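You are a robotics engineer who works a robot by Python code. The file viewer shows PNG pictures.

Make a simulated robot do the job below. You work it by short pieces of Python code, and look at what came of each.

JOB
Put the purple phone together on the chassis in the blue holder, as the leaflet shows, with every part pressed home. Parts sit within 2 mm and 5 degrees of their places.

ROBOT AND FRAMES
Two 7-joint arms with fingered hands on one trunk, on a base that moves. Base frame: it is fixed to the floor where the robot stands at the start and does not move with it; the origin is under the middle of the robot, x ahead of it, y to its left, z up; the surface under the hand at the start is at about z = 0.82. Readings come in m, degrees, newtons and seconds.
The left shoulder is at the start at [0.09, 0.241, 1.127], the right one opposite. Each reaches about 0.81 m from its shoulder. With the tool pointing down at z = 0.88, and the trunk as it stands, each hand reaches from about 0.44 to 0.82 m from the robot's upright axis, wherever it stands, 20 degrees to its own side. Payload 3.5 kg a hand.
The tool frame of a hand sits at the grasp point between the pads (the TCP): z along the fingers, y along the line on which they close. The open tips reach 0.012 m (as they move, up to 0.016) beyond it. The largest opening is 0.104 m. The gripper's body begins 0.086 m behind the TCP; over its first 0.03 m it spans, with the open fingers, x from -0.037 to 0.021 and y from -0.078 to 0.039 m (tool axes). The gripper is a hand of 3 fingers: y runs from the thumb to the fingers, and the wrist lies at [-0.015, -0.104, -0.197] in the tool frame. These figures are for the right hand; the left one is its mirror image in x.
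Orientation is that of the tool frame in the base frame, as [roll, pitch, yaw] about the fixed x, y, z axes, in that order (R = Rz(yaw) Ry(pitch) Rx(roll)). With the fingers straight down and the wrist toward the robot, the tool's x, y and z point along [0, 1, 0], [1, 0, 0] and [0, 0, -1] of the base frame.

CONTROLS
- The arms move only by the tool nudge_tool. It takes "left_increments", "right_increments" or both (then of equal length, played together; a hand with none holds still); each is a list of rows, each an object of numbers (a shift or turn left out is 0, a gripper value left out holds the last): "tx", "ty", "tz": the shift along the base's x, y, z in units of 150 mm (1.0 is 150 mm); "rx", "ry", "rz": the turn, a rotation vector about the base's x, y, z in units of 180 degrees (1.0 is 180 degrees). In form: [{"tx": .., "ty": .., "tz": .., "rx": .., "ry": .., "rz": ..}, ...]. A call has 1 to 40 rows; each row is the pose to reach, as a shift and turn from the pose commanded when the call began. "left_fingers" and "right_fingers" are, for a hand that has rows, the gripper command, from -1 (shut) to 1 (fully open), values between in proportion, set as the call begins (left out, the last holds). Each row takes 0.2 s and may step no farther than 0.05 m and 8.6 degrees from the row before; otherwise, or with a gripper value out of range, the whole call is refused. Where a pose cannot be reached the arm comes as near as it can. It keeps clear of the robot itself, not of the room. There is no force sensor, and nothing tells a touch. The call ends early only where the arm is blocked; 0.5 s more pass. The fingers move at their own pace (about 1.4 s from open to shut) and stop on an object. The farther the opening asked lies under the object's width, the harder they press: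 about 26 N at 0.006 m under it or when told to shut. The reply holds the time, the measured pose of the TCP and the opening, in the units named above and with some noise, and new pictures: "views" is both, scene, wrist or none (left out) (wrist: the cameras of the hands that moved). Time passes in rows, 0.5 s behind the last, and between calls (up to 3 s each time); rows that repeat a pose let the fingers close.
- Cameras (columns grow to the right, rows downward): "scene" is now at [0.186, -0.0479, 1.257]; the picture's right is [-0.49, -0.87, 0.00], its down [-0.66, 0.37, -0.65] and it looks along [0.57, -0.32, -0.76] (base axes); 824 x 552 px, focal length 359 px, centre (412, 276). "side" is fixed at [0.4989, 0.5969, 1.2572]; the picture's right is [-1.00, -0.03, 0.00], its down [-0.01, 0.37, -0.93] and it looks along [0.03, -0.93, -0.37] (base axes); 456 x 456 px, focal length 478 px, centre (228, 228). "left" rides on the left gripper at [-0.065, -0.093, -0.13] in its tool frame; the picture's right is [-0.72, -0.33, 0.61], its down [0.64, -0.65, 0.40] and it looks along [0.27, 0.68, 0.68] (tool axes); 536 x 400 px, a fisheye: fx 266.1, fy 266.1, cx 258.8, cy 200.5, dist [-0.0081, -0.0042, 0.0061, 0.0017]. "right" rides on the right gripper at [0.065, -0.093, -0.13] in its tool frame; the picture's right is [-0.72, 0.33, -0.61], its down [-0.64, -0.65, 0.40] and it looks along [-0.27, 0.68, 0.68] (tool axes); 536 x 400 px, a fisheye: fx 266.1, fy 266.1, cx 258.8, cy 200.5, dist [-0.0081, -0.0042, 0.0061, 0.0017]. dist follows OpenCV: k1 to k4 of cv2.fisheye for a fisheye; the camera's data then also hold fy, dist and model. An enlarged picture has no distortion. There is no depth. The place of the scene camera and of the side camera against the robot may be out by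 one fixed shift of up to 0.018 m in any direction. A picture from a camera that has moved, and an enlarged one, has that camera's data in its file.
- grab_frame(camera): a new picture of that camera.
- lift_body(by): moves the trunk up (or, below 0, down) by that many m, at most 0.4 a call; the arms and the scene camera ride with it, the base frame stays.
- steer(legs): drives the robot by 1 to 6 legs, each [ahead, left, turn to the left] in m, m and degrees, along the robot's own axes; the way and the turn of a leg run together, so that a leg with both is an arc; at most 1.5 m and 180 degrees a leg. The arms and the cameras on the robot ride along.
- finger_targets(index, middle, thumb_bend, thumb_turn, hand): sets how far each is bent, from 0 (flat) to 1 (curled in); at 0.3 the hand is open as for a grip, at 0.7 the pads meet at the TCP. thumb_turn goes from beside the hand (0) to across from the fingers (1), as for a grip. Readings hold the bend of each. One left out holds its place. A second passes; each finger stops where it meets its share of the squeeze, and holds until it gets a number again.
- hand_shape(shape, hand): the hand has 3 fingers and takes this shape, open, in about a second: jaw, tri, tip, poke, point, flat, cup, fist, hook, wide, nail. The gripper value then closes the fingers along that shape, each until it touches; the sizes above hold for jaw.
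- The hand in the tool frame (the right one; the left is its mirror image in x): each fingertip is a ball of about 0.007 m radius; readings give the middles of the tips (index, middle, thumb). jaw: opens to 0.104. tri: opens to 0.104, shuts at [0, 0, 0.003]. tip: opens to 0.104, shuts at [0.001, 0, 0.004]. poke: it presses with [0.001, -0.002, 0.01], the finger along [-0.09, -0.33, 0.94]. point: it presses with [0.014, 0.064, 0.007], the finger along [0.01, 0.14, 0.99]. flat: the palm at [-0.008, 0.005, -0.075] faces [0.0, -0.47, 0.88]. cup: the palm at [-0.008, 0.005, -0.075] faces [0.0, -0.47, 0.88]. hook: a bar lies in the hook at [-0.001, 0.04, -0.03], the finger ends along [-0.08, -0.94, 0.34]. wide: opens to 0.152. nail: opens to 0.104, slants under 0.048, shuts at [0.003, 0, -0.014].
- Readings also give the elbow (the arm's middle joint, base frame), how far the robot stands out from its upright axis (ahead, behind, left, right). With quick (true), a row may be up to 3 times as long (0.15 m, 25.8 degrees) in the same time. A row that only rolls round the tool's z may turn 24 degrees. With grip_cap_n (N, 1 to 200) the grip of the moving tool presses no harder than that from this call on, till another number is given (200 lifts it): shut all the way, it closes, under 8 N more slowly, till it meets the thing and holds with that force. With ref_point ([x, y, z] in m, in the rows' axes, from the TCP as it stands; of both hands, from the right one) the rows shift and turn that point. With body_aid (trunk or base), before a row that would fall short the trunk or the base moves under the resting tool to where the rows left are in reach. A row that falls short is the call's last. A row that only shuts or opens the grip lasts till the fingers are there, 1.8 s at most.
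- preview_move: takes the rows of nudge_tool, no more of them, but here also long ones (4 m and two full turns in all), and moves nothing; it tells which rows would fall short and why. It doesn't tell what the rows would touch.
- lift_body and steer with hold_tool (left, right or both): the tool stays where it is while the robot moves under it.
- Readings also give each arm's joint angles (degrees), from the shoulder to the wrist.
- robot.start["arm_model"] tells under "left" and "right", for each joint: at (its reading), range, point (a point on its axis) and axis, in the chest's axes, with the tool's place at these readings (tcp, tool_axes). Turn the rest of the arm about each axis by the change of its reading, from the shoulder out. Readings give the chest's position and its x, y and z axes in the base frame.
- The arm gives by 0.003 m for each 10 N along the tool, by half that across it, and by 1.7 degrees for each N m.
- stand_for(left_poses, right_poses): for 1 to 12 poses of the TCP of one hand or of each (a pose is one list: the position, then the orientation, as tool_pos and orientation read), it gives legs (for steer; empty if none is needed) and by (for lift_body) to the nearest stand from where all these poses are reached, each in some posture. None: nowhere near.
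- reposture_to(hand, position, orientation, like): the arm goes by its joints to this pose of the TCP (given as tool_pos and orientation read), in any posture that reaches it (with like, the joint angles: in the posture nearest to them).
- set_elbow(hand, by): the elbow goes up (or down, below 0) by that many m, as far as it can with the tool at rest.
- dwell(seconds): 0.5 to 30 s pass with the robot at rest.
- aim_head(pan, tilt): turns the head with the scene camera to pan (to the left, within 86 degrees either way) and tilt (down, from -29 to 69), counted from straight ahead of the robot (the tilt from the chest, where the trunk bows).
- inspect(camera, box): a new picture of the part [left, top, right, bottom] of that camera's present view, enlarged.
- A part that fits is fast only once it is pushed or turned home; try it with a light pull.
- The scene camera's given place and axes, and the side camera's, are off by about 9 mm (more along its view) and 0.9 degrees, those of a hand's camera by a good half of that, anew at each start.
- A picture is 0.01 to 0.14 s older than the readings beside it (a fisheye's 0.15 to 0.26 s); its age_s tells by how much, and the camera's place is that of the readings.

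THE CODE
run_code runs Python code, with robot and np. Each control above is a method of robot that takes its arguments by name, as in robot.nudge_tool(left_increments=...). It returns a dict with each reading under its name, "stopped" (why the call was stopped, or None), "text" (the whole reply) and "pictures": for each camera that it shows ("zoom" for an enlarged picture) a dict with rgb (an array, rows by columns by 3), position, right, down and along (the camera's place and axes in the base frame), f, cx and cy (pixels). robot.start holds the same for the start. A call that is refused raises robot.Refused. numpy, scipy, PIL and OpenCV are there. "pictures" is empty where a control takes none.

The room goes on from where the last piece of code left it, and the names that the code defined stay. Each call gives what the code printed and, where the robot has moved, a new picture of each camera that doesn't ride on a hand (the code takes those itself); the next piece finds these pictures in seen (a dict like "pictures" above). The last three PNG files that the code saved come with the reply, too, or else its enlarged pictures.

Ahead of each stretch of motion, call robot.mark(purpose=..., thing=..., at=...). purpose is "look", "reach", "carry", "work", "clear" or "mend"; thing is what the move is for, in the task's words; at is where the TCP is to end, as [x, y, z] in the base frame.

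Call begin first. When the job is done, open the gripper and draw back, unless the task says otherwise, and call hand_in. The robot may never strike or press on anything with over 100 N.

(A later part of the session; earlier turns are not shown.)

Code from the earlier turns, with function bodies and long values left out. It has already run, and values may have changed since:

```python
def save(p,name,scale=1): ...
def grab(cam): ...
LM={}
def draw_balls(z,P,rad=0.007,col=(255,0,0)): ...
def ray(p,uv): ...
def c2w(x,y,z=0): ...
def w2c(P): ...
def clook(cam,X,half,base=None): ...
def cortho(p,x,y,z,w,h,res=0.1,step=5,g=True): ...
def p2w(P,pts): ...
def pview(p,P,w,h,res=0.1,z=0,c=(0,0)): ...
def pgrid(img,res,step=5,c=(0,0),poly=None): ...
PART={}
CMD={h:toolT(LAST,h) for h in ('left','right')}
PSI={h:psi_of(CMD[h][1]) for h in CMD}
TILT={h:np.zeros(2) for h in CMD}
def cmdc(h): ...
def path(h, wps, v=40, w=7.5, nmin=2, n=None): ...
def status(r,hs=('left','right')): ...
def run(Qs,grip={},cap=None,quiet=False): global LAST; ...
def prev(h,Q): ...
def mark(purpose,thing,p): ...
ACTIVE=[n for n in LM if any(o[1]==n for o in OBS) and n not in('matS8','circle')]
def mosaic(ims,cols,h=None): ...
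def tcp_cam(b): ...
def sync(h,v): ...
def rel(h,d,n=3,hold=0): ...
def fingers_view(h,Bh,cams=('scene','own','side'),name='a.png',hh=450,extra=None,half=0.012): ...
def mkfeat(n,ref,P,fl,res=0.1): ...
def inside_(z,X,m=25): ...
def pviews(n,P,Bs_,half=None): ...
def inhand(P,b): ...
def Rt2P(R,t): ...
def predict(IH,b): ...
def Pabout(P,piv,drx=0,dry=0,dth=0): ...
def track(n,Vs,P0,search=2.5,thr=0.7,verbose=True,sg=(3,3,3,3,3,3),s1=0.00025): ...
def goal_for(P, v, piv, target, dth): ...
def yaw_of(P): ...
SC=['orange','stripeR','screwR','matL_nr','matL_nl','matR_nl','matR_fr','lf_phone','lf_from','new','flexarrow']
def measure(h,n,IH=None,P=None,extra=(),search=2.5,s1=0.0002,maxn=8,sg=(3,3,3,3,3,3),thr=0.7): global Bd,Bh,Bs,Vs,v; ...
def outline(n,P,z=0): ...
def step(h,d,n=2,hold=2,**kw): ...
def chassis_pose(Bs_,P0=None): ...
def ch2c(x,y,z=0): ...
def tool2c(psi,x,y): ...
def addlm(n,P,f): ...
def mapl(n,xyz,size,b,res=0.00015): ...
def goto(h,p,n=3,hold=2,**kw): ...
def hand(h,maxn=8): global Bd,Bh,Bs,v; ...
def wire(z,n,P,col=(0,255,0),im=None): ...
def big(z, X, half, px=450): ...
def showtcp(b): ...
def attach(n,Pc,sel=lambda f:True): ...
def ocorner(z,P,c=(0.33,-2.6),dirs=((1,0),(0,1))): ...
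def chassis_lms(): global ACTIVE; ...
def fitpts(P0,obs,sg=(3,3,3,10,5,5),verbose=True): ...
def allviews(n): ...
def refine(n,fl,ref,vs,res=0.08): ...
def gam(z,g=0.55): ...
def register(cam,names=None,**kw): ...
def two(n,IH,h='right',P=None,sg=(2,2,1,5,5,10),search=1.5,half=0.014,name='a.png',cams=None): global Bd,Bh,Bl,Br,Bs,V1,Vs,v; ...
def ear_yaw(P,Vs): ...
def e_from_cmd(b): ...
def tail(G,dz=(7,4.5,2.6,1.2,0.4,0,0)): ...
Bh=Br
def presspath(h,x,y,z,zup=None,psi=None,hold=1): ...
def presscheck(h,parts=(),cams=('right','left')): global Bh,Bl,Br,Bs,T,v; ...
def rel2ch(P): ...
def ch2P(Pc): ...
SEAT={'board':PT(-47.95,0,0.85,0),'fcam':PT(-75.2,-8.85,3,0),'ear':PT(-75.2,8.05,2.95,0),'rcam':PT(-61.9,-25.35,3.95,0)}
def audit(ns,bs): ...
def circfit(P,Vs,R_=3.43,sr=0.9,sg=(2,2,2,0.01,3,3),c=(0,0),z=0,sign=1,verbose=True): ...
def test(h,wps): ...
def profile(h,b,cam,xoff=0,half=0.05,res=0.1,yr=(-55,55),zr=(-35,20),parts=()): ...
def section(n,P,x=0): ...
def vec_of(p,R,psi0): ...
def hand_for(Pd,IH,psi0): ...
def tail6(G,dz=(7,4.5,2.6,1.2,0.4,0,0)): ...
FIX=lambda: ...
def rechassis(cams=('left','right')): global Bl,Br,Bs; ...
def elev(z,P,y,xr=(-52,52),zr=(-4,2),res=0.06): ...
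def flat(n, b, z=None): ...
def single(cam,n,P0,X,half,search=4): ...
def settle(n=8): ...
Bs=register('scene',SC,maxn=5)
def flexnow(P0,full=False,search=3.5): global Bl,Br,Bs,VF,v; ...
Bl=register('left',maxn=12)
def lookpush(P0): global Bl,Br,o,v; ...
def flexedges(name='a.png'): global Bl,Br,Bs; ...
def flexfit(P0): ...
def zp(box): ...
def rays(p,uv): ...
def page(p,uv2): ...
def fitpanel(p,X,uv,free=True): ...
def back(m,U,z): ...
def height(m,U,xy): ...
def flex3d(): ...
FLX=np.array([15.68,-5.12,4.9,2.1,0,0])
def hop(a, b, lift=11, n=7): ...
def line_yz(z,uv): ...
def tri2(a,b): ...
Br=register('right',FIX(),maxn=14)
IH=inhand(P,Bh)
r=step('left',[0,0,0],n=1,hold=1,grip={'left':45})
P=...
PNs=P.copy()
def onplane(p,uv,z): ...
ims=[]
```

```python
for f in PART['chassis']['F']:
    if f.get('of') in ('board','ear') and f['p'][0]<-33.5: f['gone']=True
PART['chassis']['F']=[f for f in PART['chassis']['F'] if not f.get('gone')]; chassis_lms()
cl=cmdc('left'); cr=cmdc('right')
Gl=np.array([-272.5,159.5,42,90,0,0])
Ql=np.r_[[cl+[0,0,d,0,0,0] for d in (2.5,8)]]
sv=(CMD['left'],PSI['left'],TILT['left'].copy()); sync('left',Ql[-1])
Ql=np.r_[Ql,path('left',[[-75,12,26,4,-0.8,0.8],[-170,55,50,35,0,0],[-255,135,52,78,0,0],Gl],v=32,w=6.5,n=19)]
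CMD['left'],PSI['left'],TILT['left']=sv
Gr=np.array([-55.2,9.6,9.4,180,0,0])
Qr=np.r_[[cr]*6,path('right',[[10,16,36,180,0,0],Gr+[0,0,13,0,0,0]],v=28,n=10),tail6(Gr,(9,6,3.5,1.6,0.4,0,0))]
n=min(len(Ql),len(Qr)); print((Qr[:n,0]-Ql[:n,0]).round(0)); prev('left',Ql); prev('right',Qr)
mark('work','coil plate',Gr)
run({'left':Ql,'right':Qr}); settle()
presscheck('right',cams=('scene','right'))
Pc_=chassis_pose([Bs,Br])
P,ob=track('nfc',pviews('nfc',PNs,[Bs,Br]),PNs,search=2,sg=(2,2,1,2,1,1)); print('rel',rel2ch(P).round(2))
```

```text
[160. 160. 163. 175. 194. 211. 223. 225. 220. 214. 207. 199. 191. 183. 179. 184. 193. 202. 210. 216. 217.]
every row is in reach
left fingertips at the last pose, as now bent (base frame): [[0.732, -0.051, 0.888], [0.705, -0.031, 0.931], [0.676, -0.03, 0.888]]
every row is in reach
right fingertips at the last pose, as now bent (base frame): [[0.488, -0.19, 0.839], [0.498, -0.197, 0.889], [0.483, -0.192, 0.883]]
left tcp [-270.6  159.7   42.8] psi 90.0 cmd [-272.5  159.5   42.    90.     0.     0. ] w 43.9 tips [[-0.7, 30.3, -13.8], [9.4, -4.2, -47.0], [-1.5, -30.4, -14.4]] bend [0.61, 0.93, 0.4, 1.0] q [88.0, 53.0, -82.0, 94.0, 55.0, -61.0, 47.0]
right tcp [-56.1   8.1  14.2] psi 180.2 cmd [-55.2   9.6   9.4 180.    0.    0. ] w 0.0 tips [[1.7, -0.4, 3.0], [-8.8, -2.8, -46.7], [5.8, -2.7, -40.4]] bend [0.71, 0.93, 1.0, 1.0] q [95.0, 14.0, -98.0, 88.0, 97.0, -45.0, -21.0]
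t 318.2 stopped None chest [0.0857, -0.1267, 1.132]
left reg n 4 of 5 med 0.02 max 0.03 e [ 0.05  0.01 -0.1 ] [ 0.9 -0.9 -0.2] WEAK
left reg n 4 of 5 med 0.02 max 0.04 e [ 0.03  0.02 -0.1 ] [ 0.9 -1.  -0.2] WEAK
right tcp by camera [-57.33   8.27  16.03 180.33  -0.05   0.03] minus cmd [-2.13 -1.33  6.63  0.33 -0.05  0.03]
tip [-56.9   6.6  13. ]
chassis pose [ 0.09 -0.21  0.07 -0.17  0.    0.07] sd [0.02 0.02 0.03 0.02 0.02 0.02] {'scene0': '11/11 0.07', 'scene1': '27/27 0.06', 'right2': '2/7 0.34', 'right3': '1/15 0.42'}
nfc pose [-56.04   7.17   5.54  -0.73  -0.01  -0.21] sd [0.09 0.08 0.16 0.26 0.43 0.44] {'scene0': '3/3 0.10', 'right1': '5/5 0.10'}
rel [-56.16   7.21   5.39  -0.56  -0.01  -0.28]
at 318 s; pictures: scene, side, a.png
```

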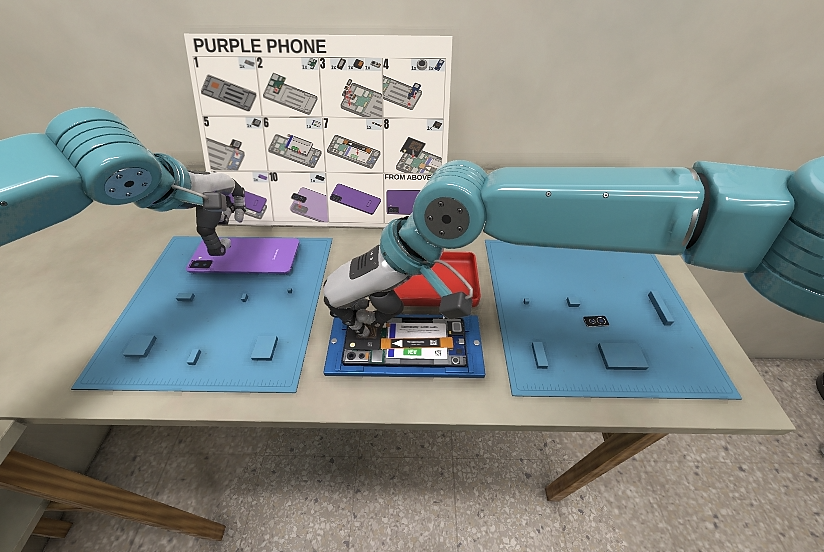

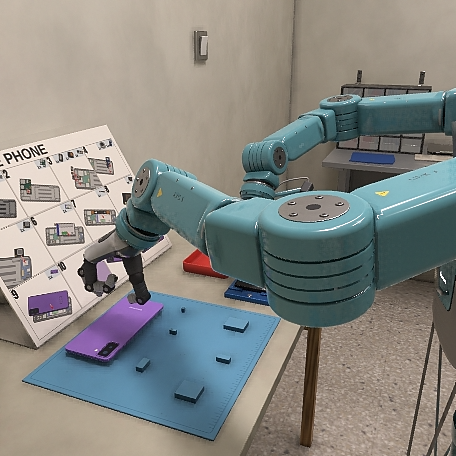

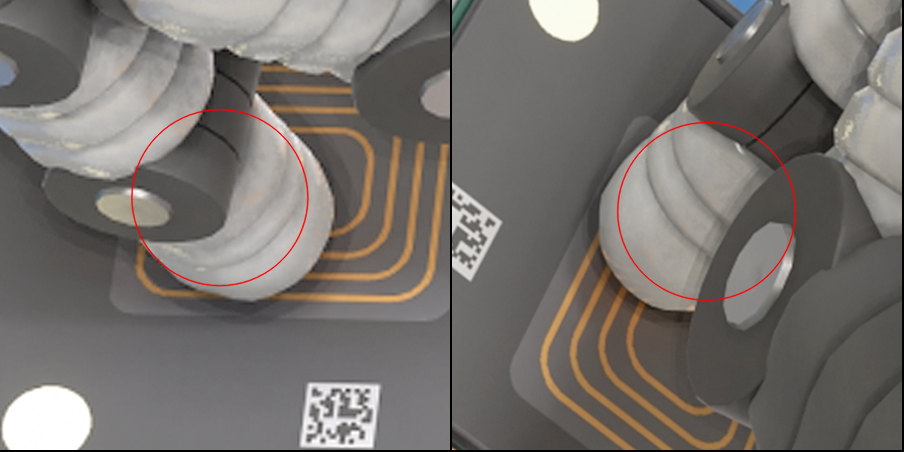

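```python
mark('reach','back cover',[-270,160,3])
r=robot.hand_shape(shape='jaw',hand='left'); LAST=r; status(r,['left']); settle()
vc=allviews('cover')
fl=[(-69.75,-9.4,0,7),(-69.2,-24.7,0,9.5),(-55.85,-24.8,0,8),(51.5,8.5,0,8),(51.5,0,0,8),(51.5,-8.5,0,8),(-46.5,-17.5,0,4.5),(-46.5,-32,0,4.5),(-77,-17.5,0,4.5),(-77,-32,0,4.5)]
Bh=register('left',maxn=10); Bs=register('scene',SC,maxn=5,verbose=False); Bd=grab('side')
PC=PART['cover']['P']
fresh=[clook(b['cam'],p2w(PC,[x,-10,0])[0],0.035,b) for b in (Bs,Bh) for x in (-62,52)]
save(mosaic(fresh+[Bh],3,h=500),'a.png')
print(refine('cover',fl[:6],vc[3],vc[:4]+fresh))
```

```text
left tcp [-270.5  159.7   42.8] psi 90.0 cmd [-272.5  159.5   42.    90.     0.     0. ] w 91.4 tips [[-6.1, 56.2, 2.9], [10.9, 50.9, 4.5], [-1.0, -56.7, 2.6]] bend [0.33, 0.36, 0.34, 0.98] q [88.0, 53.0, -82.0, 94.0, 55.0, -61.0, 47.0]
t 319.1 stopped None chest [0.0857, -0.1268, 1.1319]
left reg n 4 of 5 med 0.02 max 0.03 e [ 0.08 -0.02 -0.07] [ 0.6 -0.9 -0.6] WEAK
left reg n 4 of 5 med 0.02 max 0.02 e [ 0.06 -0.02 -0.07] [ 0.6 -1.  -0.6] WEAK
cover pose [-269.21  159.39    2.97   -0.      0.      0.  ] sd [0.03 0.04 0.05 0.02 0.05 0.03] {'scene0': '6/6 0.02', 'left1': '6/6 0.03', 'right2': '6/6 0.05', 'scene3': '6/6 0.04', 'scene4': '3/3 0.01', 'scene5': '3/3 0.02', 'left6': '1/1 0.14', 'left7': '3/3 0.05'}
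[-269.2082  159.3895    2.9733    0.0007    0.        0.    ]
at 319 s; pictures: scene, side, a.png
```

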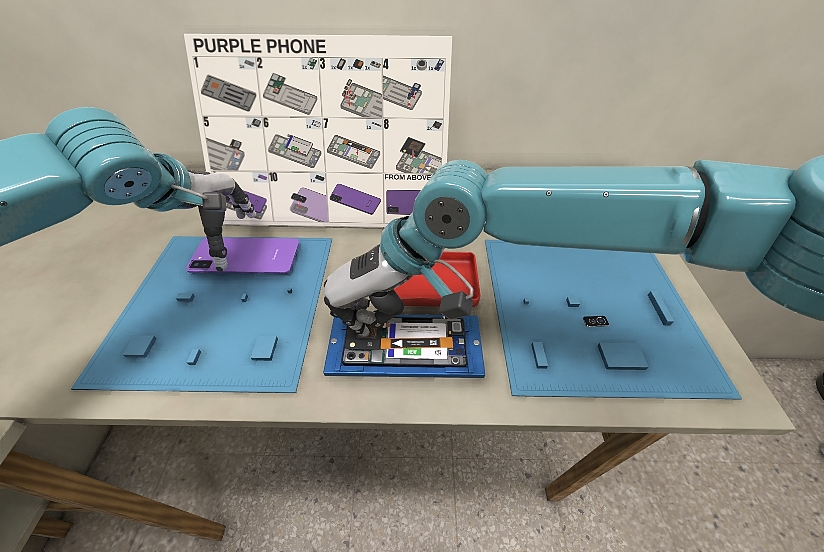

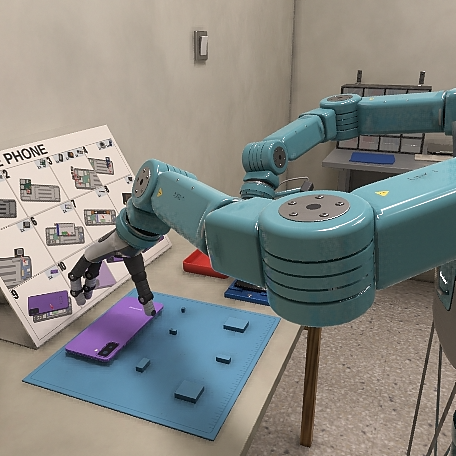

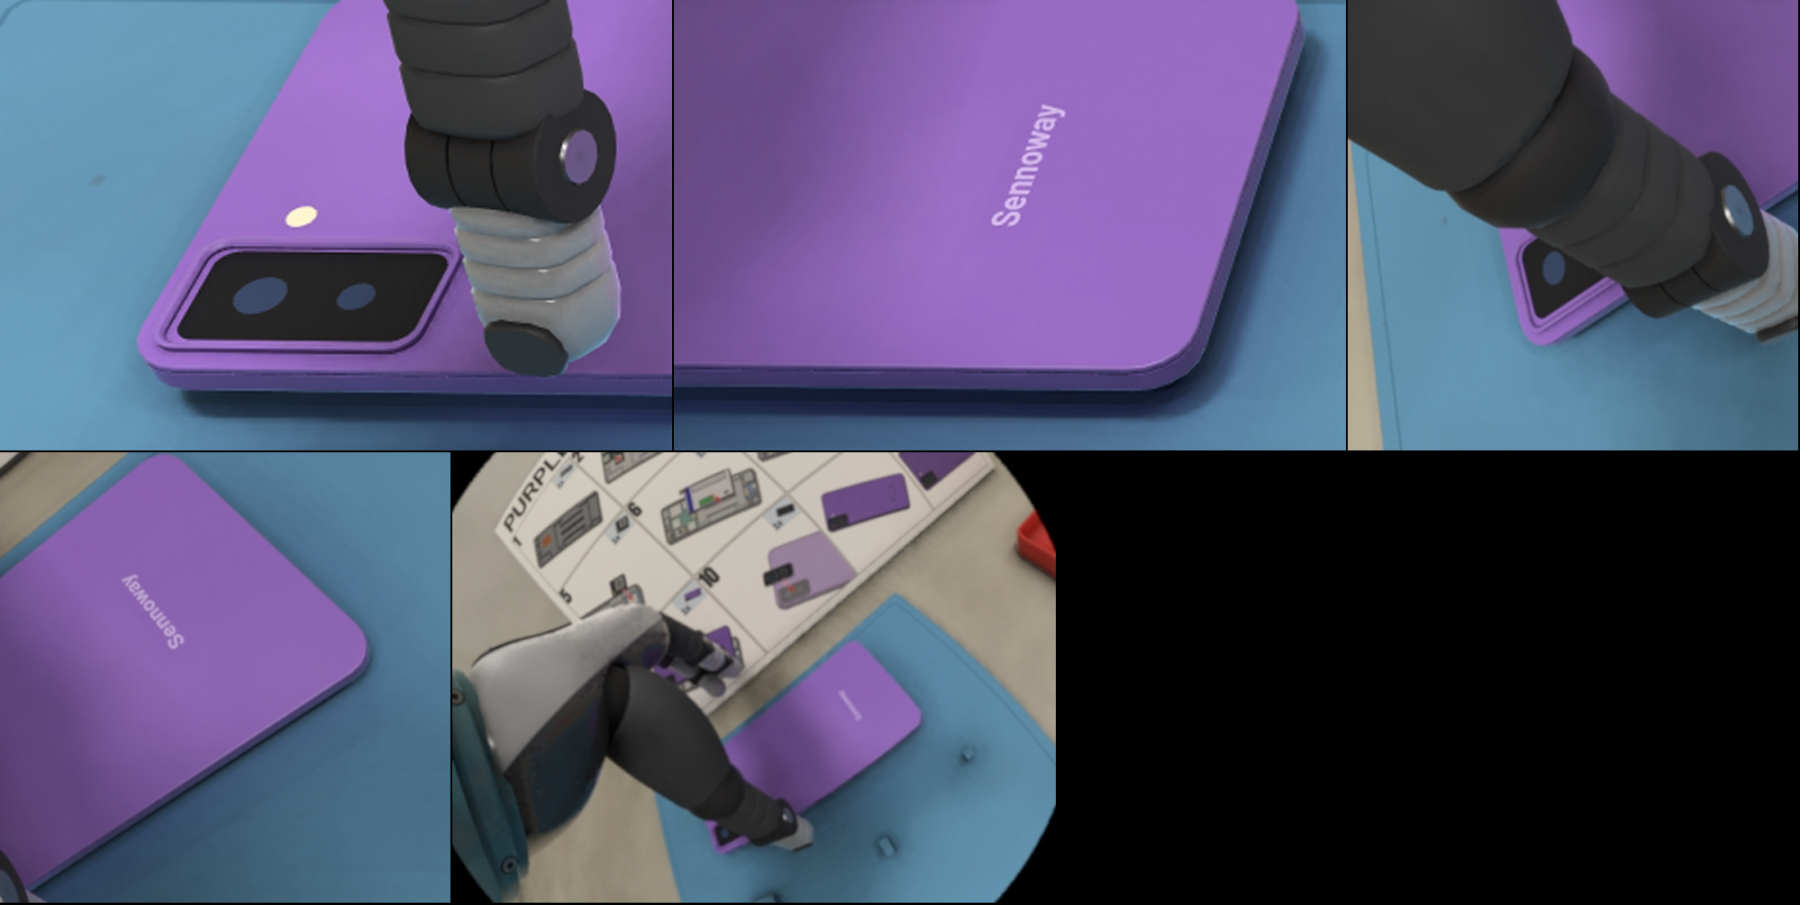

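```python
PC=PART['cover']['P']; rowsI=[]
spots=[(-81,-36),(81,-36),(-81,36),(81,36)]
for b in (Bs,Bh,Bd):
    for c in spots:
        X=p2w(PC,[c[0],c[1],0])[0]
        try:
            zz=clook(b['cam'],X,0.016,b)
            if b['cam']=='side':
                pass
            rowsI.append(pgrid(pview(gam(zz,0.7),PC,22,22,0.05,z=-0.3,c=c),0.05,2,c=c,poly=[(-83.2,-38.9),(83.2,-38.9),(83.2,38.9),(-83.2,38.9)]))
        except Exception as e: rowsI.append(np.zeros((441,441,3),np.uint8))
save(mosaic(rowsI,4),'a.png')
```

```text
at 319 s; pictures: a.png
```

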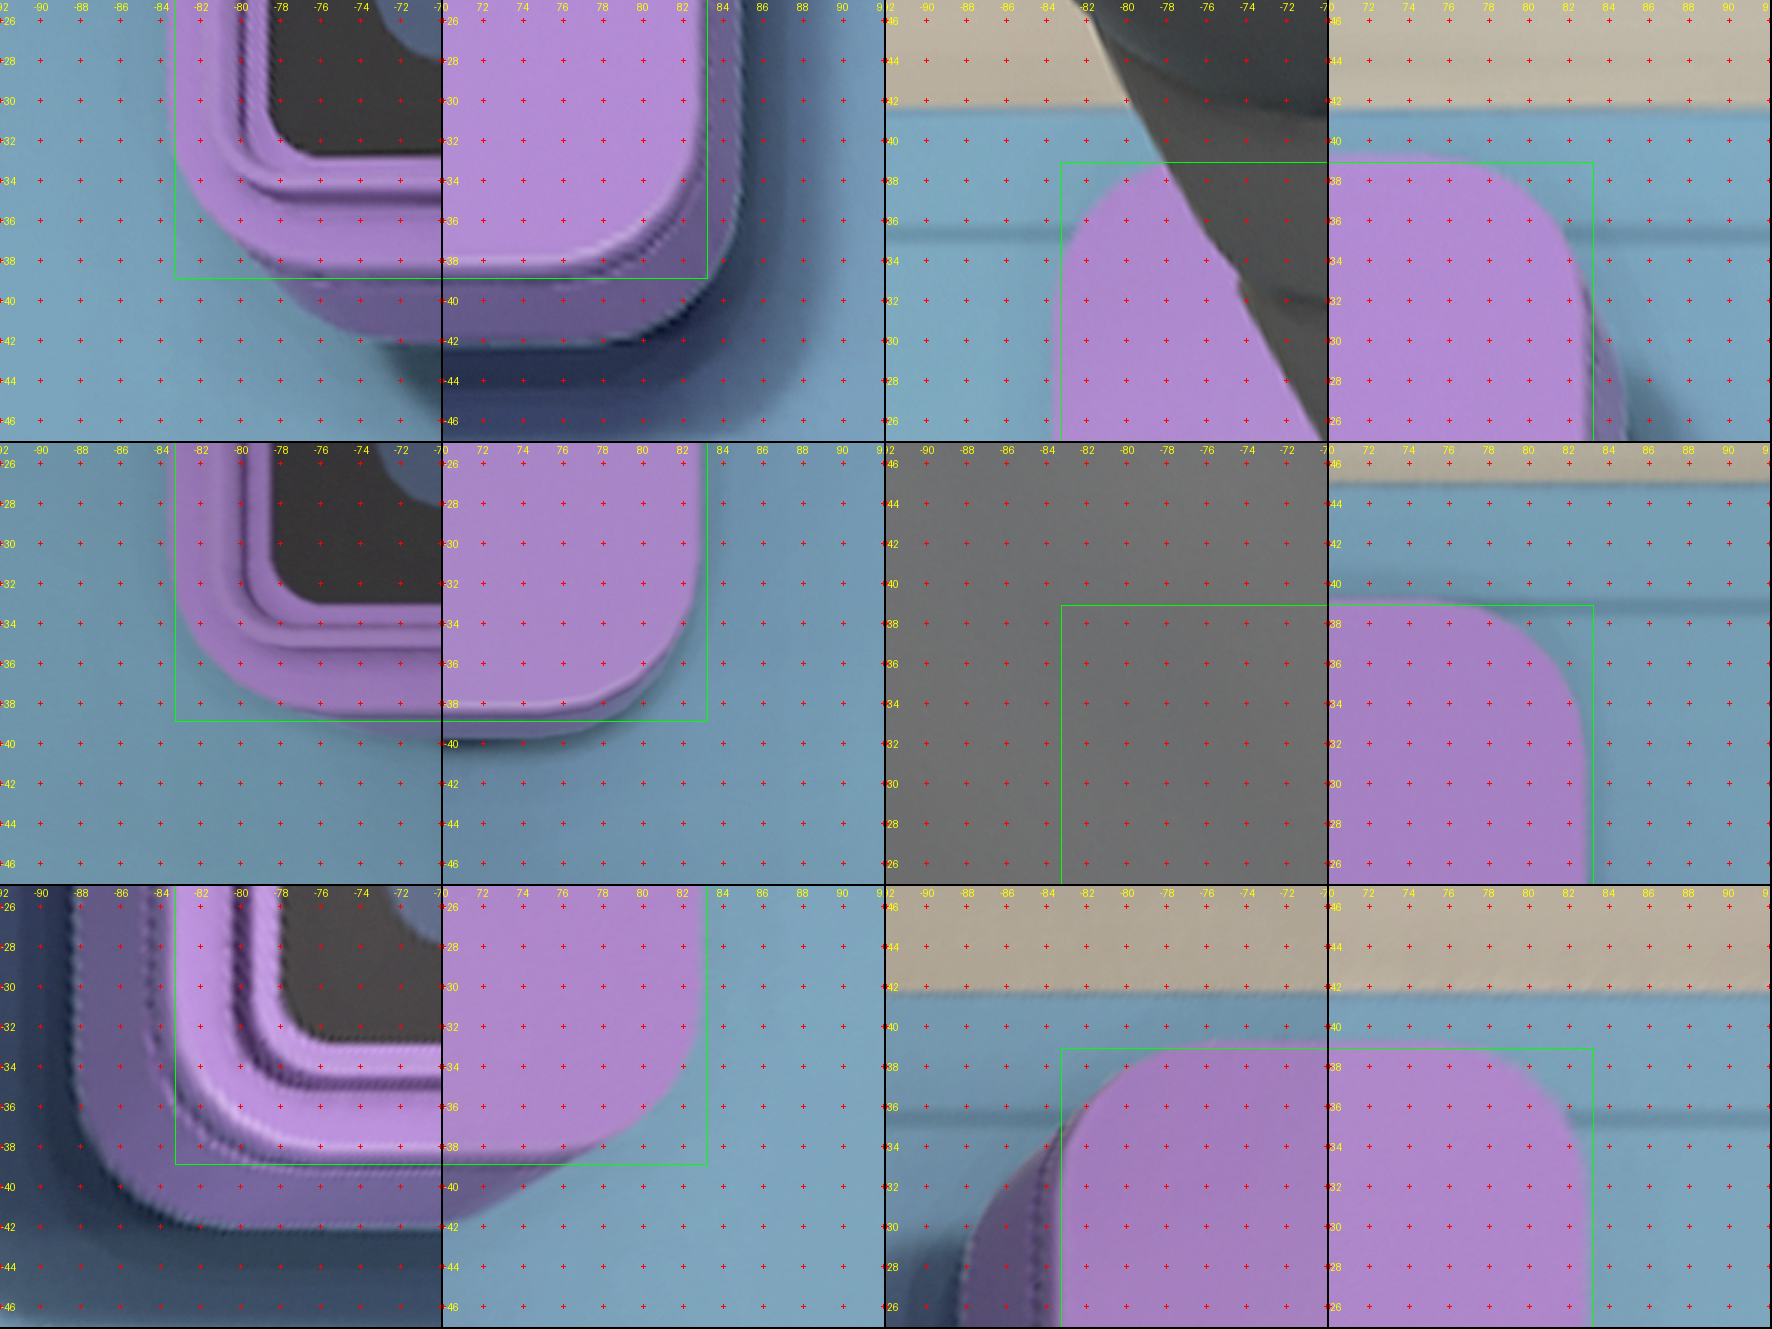

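```python
off=np.array([-0.3,0.45,0])
for f in PART['cover']['F']: f['p']=f['p']-off
PART['cover']['P'][:3]+=off; PART['cover']['t']=4.4; PART['cover']['w']=166.5; PART['cover']['l']=77.7; PC=PART['cover']['P'].copy(); print(PC)
Bh=register('left',maxn=10); v=showtcp(Bh)
cl=cmdc('left'); cr=cmdc('right')
want=np.array([PC[0]-0.3,PC[1]+0.3,5.6]); Gl=cl+np.r_[want-v[:3],90-v[3],-v[4],-v[5]]; print(Gl)
Ql=np.r_[path('left',[Gl+[0,0,7,0,0,0]],v=10,n=6),tail6(Gl,(4.5,2.6,1.2,0.4,0,0,0))]
Qr=path('right',[cr+[0,0,14,0,0,0],[20,14,42,180,0,0],[150,20,40,180,0,0]],v=28,n=13)
mark('reach','back cover',Gl)
run({'left':Ql,'right':Qr},{'left':90}); settle()
P=measure('left','cover',P=PC,search=1.5,sg=(2,2,2,1,0.1,0.1),maxn=10)
tp,tR=tcp_cam(Bh); print('cover centre in tool',((c2w(*P[:3])-tp)@tR*1000).round(2))
T=tp+np.array(LAST['left_fingertips'])@tR.T; print(w2c(T).round(1))
ims=[]
for X in (T[2],(T[0]+T[1])/2):
    ims+=[draw_balls(gam(big(clook(b['cam'],X,0.022,b),X,0.022,560),0.7),T) for b in (Bs,Bh,Bd)]
save(mosaic(ims,3),'a.png')
```

```text
[-269.5082  159.8395    2.9733    0.0007    0.        0.    ]
left reg n 4 of 5 med 0.02 max 0.03 e [ 0.08 -0.02 -0.07] [ 0.6 -0.9 -0.6] WEAK
left reg n 4 of 5 med 0.02 max 0.03 e [ 0.07 -0.02 -0.07] [ 0.6 -1.  -0.6] WEAK
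left tcp by camera [-270.46  158.3    42.84   90.11    0.23    0.04] minus cmd [ 2.04 -1.2   0.84  0.11  0.23  0.04]
[-271.8516  161.3393    4.755    89.8905   -0.2346   -0.038 ]
left tcp [-270.5  162.2    2.7] psi 90.0 cmd [-271.9  161.3    4.8   89.9   -0.2   -0. ] w 88.7 tips [[-6.2, 52.9, 4.2], [10.6, 51.6, 4.3], [-0.2, -52.8, 2.4]] bend [0.36, 0.35, 0.36, 0.98] q [84.0, 51.0, -82.0, 91.0, 52.0, -57.0, 48.0]
right tcp [149.4  18.6  40.2] psi 180.4 cmd [150.  20.  40. 180.   0.   0.] w 0.0 tips [[1.5, 0.2, 2.5], [-8.8, -2.8, -46.7], [5.8, -2.7, -40.4]] bend [0.71, 0.93, 1.0, 1.0] q [96.0, 48.0, -93.0, 103.0, 109.0, -55.0, -44.0]
t 322.4 stopped None chest [0.0863, -0.1262, 1.1317]
left reg n 6 of 6 med 0.04 max 0.11 e [ 0.04 -0.03 -0.08] [-0.5 -1.2 -0.2] 
left tcp by camera [-269.24  161.04    4.74   90.09   -0.26    0.05] minus cmd [ 2.61 -0.3  -0.02  0.2  -0.03  0.09]
cover pose [-269.46  159.76    3.01   -0.02    0.     -0.02] sd [0.03 0.05 0.06 0.04 0.09 0.05] {'scene0': '6/6 0.05', 'left1': '6/6 0.06', 'side2': '4/4 0.08'}
cover centre in tool [ 0.22 -1.27  1.74]
[[-263.1  213.9    0.3]
 [-279.9  212.6    0.2]
 [-269.   108.2    2.6]]
at 322 s; pictures: scene, side, a.png
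```

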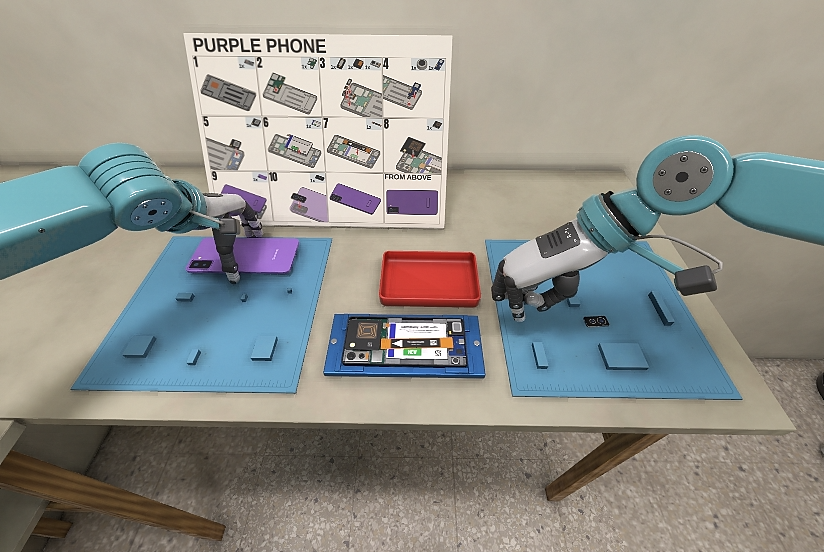

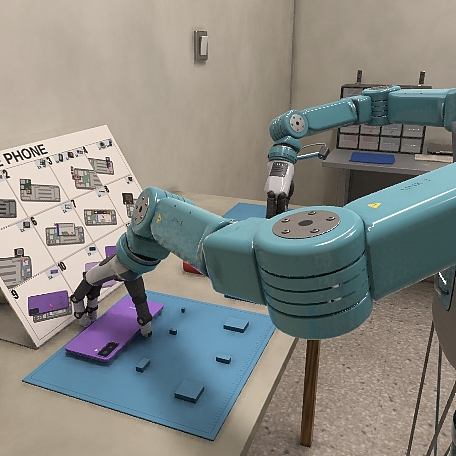

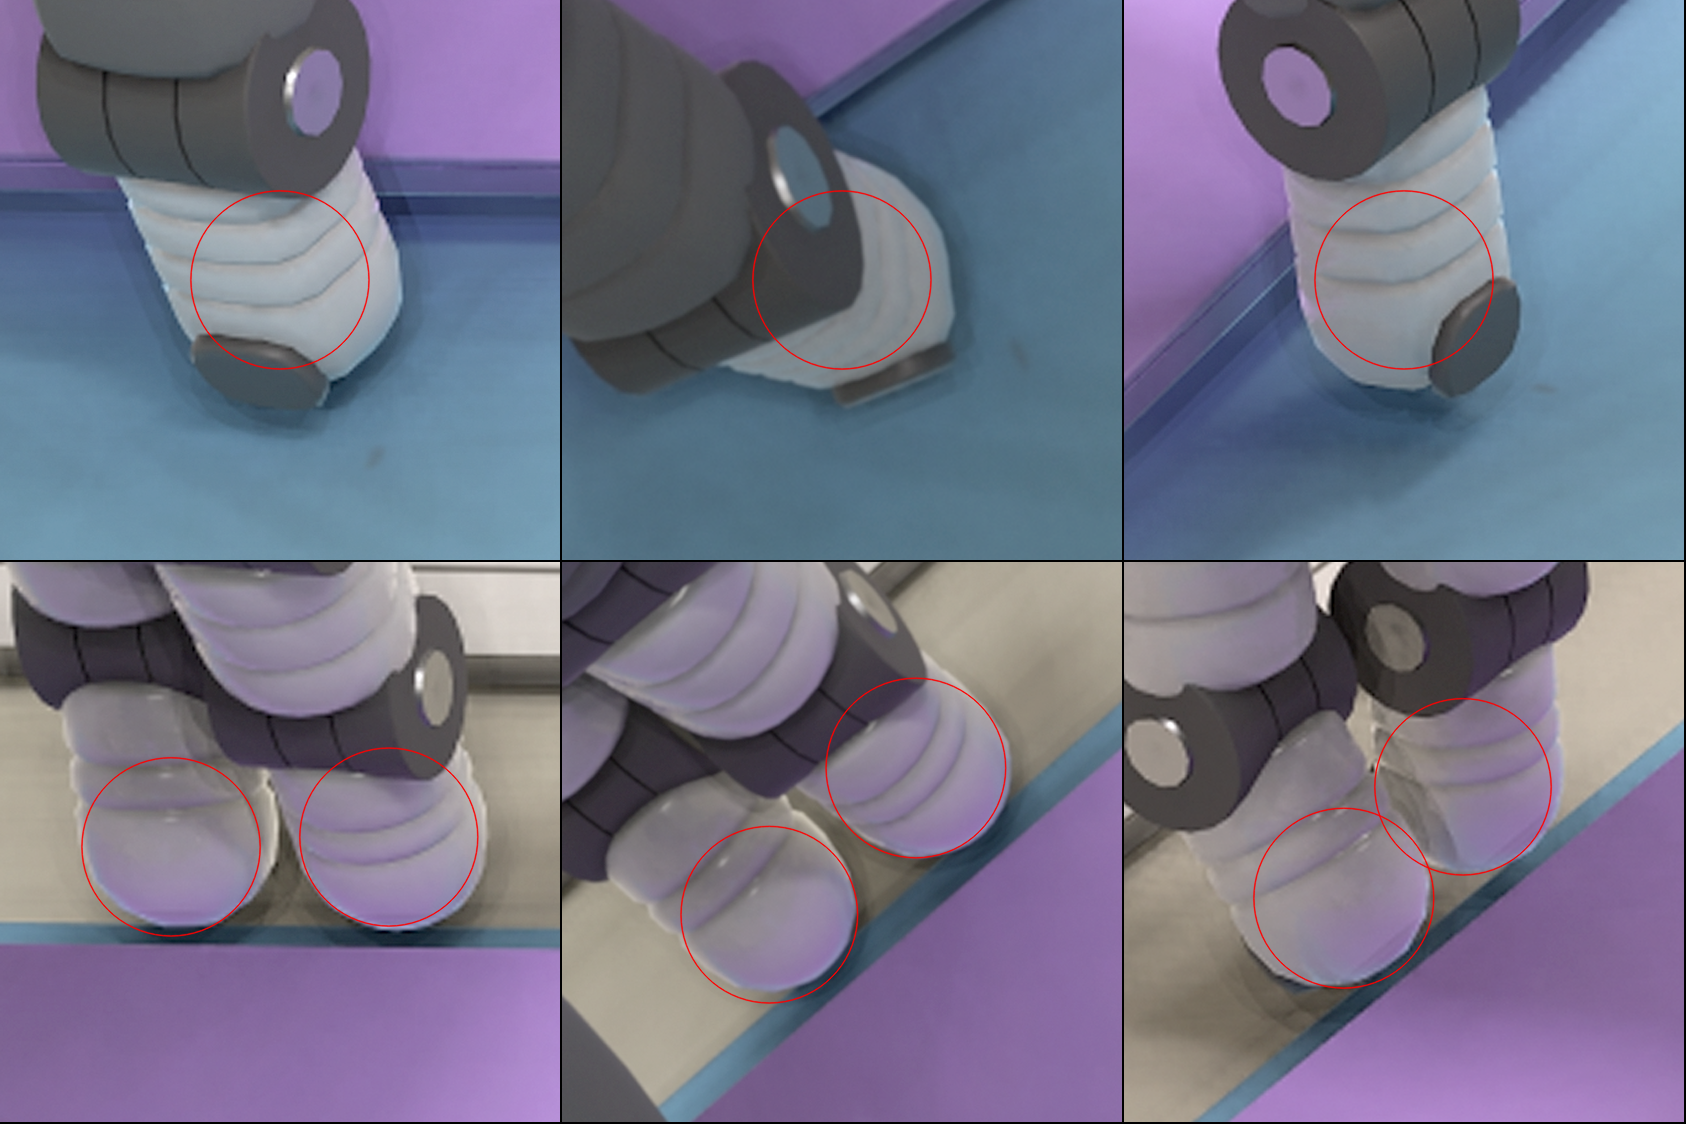

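```python
r=step('left',[0,-1.0,0.4,0,0.7,0],n=2,hold=4,grip={'left':0},cap=7.5); status(r,['left']); settle()
P=measure('left','cover',P=P,search=2,sg=(2,2,2,1,1,1),maxn=10); PCg=P.copy(); IH=inhand(P,Bh)
tp,tR=tcp_cam(Bh); print('cover centre in tool',((c2w(*P[:3])-tp)@tR*1000).round(2))
T=tp+np.array(LAST['left_fingertips'])@tR.T; print(w2c(T).round(1))
Br=register('right',FIX(),maxn=14)
Pc_=chassis_pose([Bs,Br])
Pn,ob=track('nfc',pviews('nfc',ch2P(np.array([-56.15,7.2,4.7,-0.6,0,0])),[Bs,Br]),ch2P(np.array([-56.15,7.2,4.7,-0.6,0,0])),search=1.5,sg=(2,2,1,2,1,1)); print('nfc rel',rel2ch(Pn).round(2))
Pf,ob=track('flex',[clook(b['cam'],c2w(x,-3,4),0.036,b) for b in (Bs,Br) for x in (-8,38)],ch2P(FLX),search=1.5,sg=(2,2,1,2,1,1),thr=0.8); print('flex rel',rel2ch(Pf).round(2))
zz=clook('scene',c2w(0,0,4),0.09,Bs)
save(pgrid(pview(gam(zz,0.7),Pc_,176,86,0.1,z=4.8),0.1,10,poly=[(-81.2,-37),(81.2,-37),(81.2,37),(-81.2,37)]),'b.png')
ims=[]
for X in (T[2],(T[0]+T[1])/2):
    ims+=[gam(big(clook(b['cam'],X,0.022,b),X,0.022,400),0.7) for b in (Bs,Bh,Bd)]
save(mosaic(ims,3),'a.png')
```

```text
left tcp [-268.8  162.     3.2] psi 90.1 cmd [-271.9  160.3    5.2   89.9    0.5   -0. ] w 74.0 tips [[-6.1, 41.8, 3.9], [11.5, 42.5, 3.7], [0.1, -45.2, 2.9]] bend [0.43, 0.42, 0.41, 0.99] q [85.0, 51.0, -84.0, 91.0, 52.0, -56.0, 49.0]
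t 323.9 stopped None chest [0.0857, -0.126, 1.1322]
left reg n 5 of 6 med 0.05 max 0.11 e [ 0.07 -0.11 -0.02] [-0.6 -0.5 -1. ] 
left tcp by camera [-268.68  160.28    5.47   90.1     0.22    0.06] minus cmd [ 3.17 -0.06  0.32  0.21 -0.25  0.1 ]
cover pose [-269.57  159.69    3.11   -0.58   -0.15   -0.02] sd [0.03 0.05 0.07 0.04 0.26 0.07] {'scene0': '6/6 0.04', 'left1': '5/5 0.05', 'side2': '4/4 0.04'}
cover centre in tool [ 0.88 -0.59  2.36]
[[-262.7  202.1    1.7]
 [-280.3  202.8    1.9]
 [-268.7  115.1    2.4]]
right reg n 13 of 21 med 0.06 max 0.15 e [-0.01  0.04  0.08] [-0.5 -1.9 -0.5] 
chassis pose [ 0.16 -0.05  0.1  -0.26  0.01  0.06] sd [0.01 0.02 0.02 0.02 0.02 0.02] {'scene0': '12/12 0.07', 'scene1': '27/27 0.05', 'right2': '13/13 0.05', 'right3': '24/24 0.09'}
nfc pose [-55.98   7.62   5.12  -0.85  -0.     0.02] sd [0.03 0.03 0.04 0.1  0.14 0.17] {'scene0': '8/8 0.02', 'right1': '8/8 0.01'}
nfc rel [-56.18   7.42   4.96  -0.59  -0.01  -0.03]
flex pose [15.9  -5.29  5.09  2.01 -0.36 -0.15] sd [0.02 0.02 0.03 0.04 0.36 0.06] {'scene0': '11/11 0.03', 'scene1': '11/11 0.06', 'right2': '11/11 0.09', 'right3': '11/11 0.09'}
flex rel [15.76 -5.17  5.    2.27 -0.37 -0.2 ]
at 324 s; pictures: scene, side, b.png, a.png
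```

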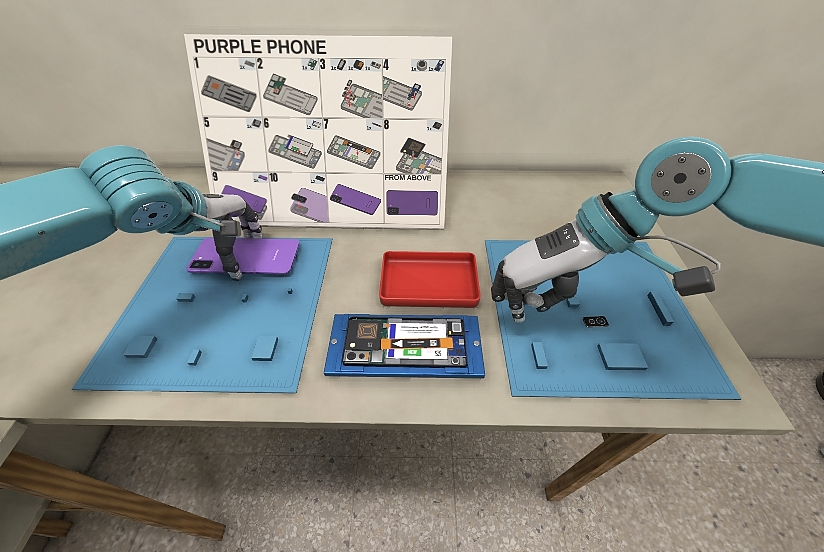

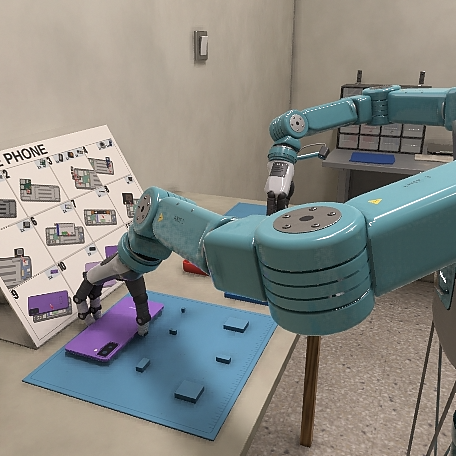

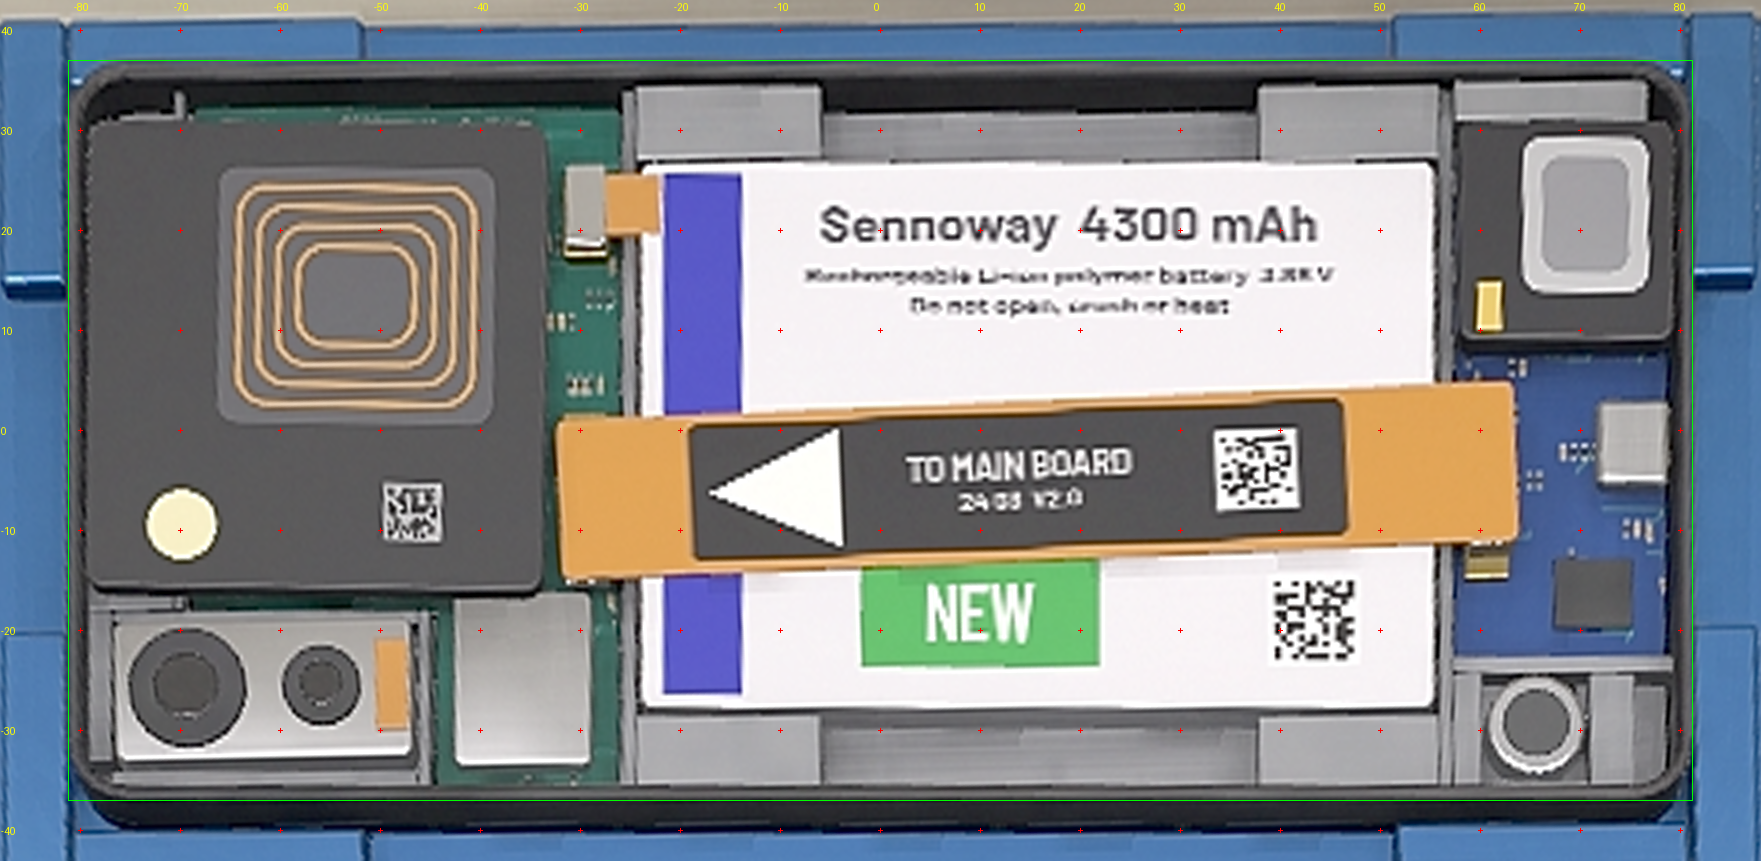

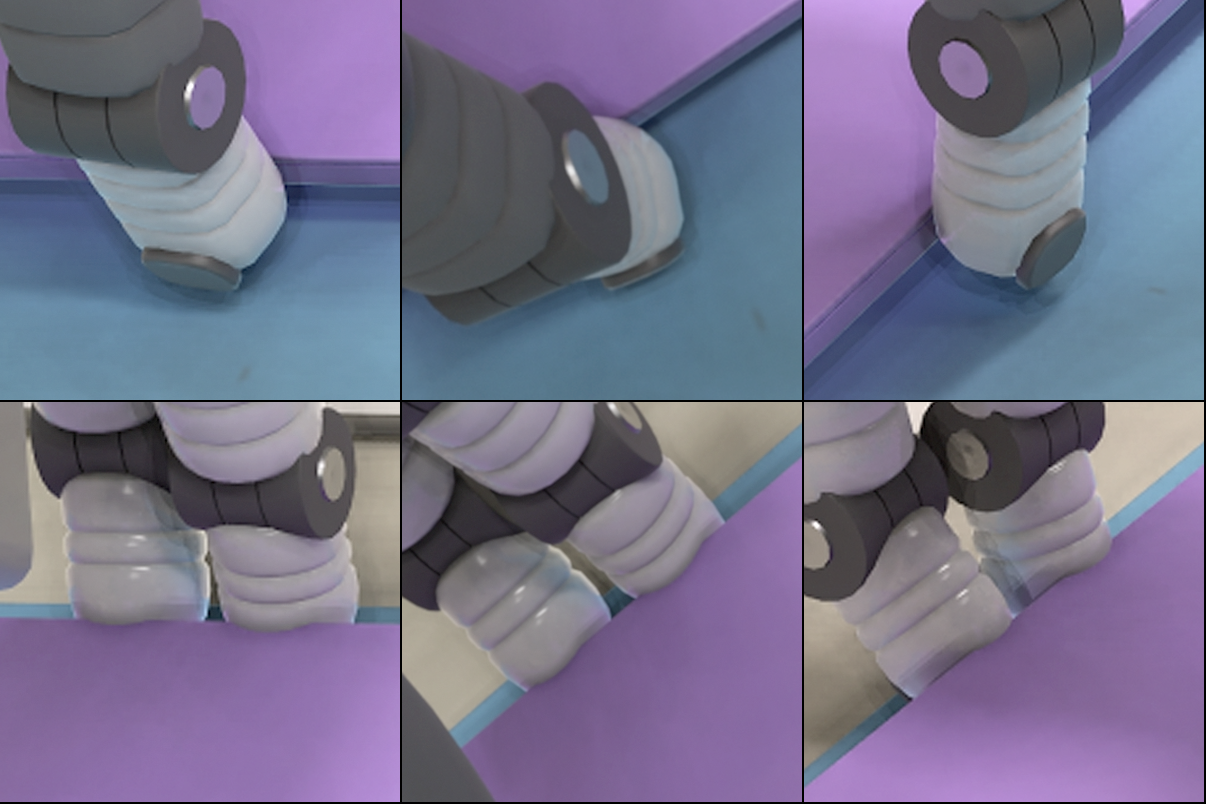

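```python
SEAT['nfc_real']=rel2ch(Pn); SEAT['cover']=np.array([0,0,6.1,0,0,0.]); PCH=PART['chassis']['P'].copy()
attach('nfc',np.r_[SEAT['nfc_real'][:4],0,0],lambda f:True); chassis_lms()
if 'covwin' in ACTIVE: ACTIVE.remove('covwin')
Pd=ch2P(SEAT['cover']+[0,0,10,0,0,0]); H=hand_for(Pd,IH,90); print(H.round(2))
cl=cmdc('left'); G=H-np.array([2.7,-0.4,0.2,0.1,-0.1,0.1])
Q=np.r_[[cl+[0,0,d,0,0,0] for d in (1.5,5,11)]]
sv=(CMD['left'],PSI['left'],TILT['left'].copy()); sync('left',Q[-1])
Q=np.r_[Q,path('left',[[-252,142,33,90,0.5,0],[-150,55,41,90,0.5,0],[-30,4,36,G[3],G[4],G[5]],G+[0,0,7,0,0,0]],v=27,n=17),tail6(G,(4.5,2.6,1.2,0.4,0,0,0))]
CMD['left'],PSI['left'],TILT['left']=sv
print(np.abs(np.diff(Q,axis=0)).max(0).round(1)); prev('left',Q)
mark('carry','back cover',G)
run({'left':Q}); settle()
def covnow(P0=None,name='a.png'):
    global Bl,Br,Bs,Bd,Bh,v,P
    Bl=register('left',maxn=12); Br=register('right',maxn=12); Bs=register('scene',SC,maxn=5,verbose=False); Bh=Bl; v=showtcp(Bl)
    if P0 is None: P0=predict(IH,Bl); print('predicted',P0.round(2))
    V_=[]
    for b in (Bs,Bl,Br):
        for c in ((-63,-18),(52,0)):
            try: V_.append(clook(b['cam'],p2w(P0,[c[0],c[1],0])[0],0.022,b))
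            except Exception as e: pass
    P,ob=track('cover',V_,P0,search=2.5,sg=(2,2,2,1,1.5,2)); print('rel',rel2ch(P).round(2))
    X=c2w(*P[:3]); save(mosaic([wire(gam(big(clook(b['cam'],X,0.095,b),X,0.095,880),0.75),'cover',P) for b in (Bs,Bl,Br)],2),name); return P
P=covnow()
```

```text
[ 1.06  0.53 18.56 90.42  0.38  0.14]
[21.3 15.1  9.8  0.1  0.   0. ]
every row is in reach
left fingertips at the last pose, as now bent (base frame): [[0.501, -0.26, 0.847], [0.508, -0.245, 0.847], [0.42, -0.225, 0.847]]
left tcp [ 2.2  0.4 15.6] psi 90.2 cmd [-1.6  0.9 18.4 90.3  0.5  0. ] w 74.1 tips [[-6.1, 41.8, 3.9], [11.5, 42.5, 3.7], [0.1, -45.2, 2.9]] bend [0.43, 0.42, 0.41, 0.99] q [83.0, 19.0, -89.0, 118.0, 35.0, -98.0, 94.0]
t 329.4 stopped None chest [0.0858, -0.1269, 1.1315]
left reg n 9 of 24 med 0.02 max 0.05 e [ 0.06 -0.1  -0.03] [-0.7  0.4  0.3] 
right reg n 10 of 24 med 0.06 max 0.13 e [-0.03  0.05  0.08] [-0.6 -1.8 -0.4] 
left tcp by camera [ 1.49  0.33 17.35 90.15  0.38  0.12] minus cmd [ 3.13 -0.61 -1.01 -0.17 -0.1   0.08]
predicted [ 0.61 -0.25 14.99 -0.53  0.    0.04]
cover pose [ 0.46 -0.53 15.02 -0.25  0.08 -0.03] sd [0.05 0.03 0.07 0.03 0.27 0.06] {'scene0': '0/0 0.00', 'scene1': '0/0 0.00', 'left2': '2/2 0.02', 'left3': '3/3 0.03', 'right4': '3/3 0.01', 'right5': '3/3 0.04'}
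rel [ 0.29 -0.47 14.92  0.01  0.07 -0.08]
at 329 s; pictures: scene, side, a.png
```

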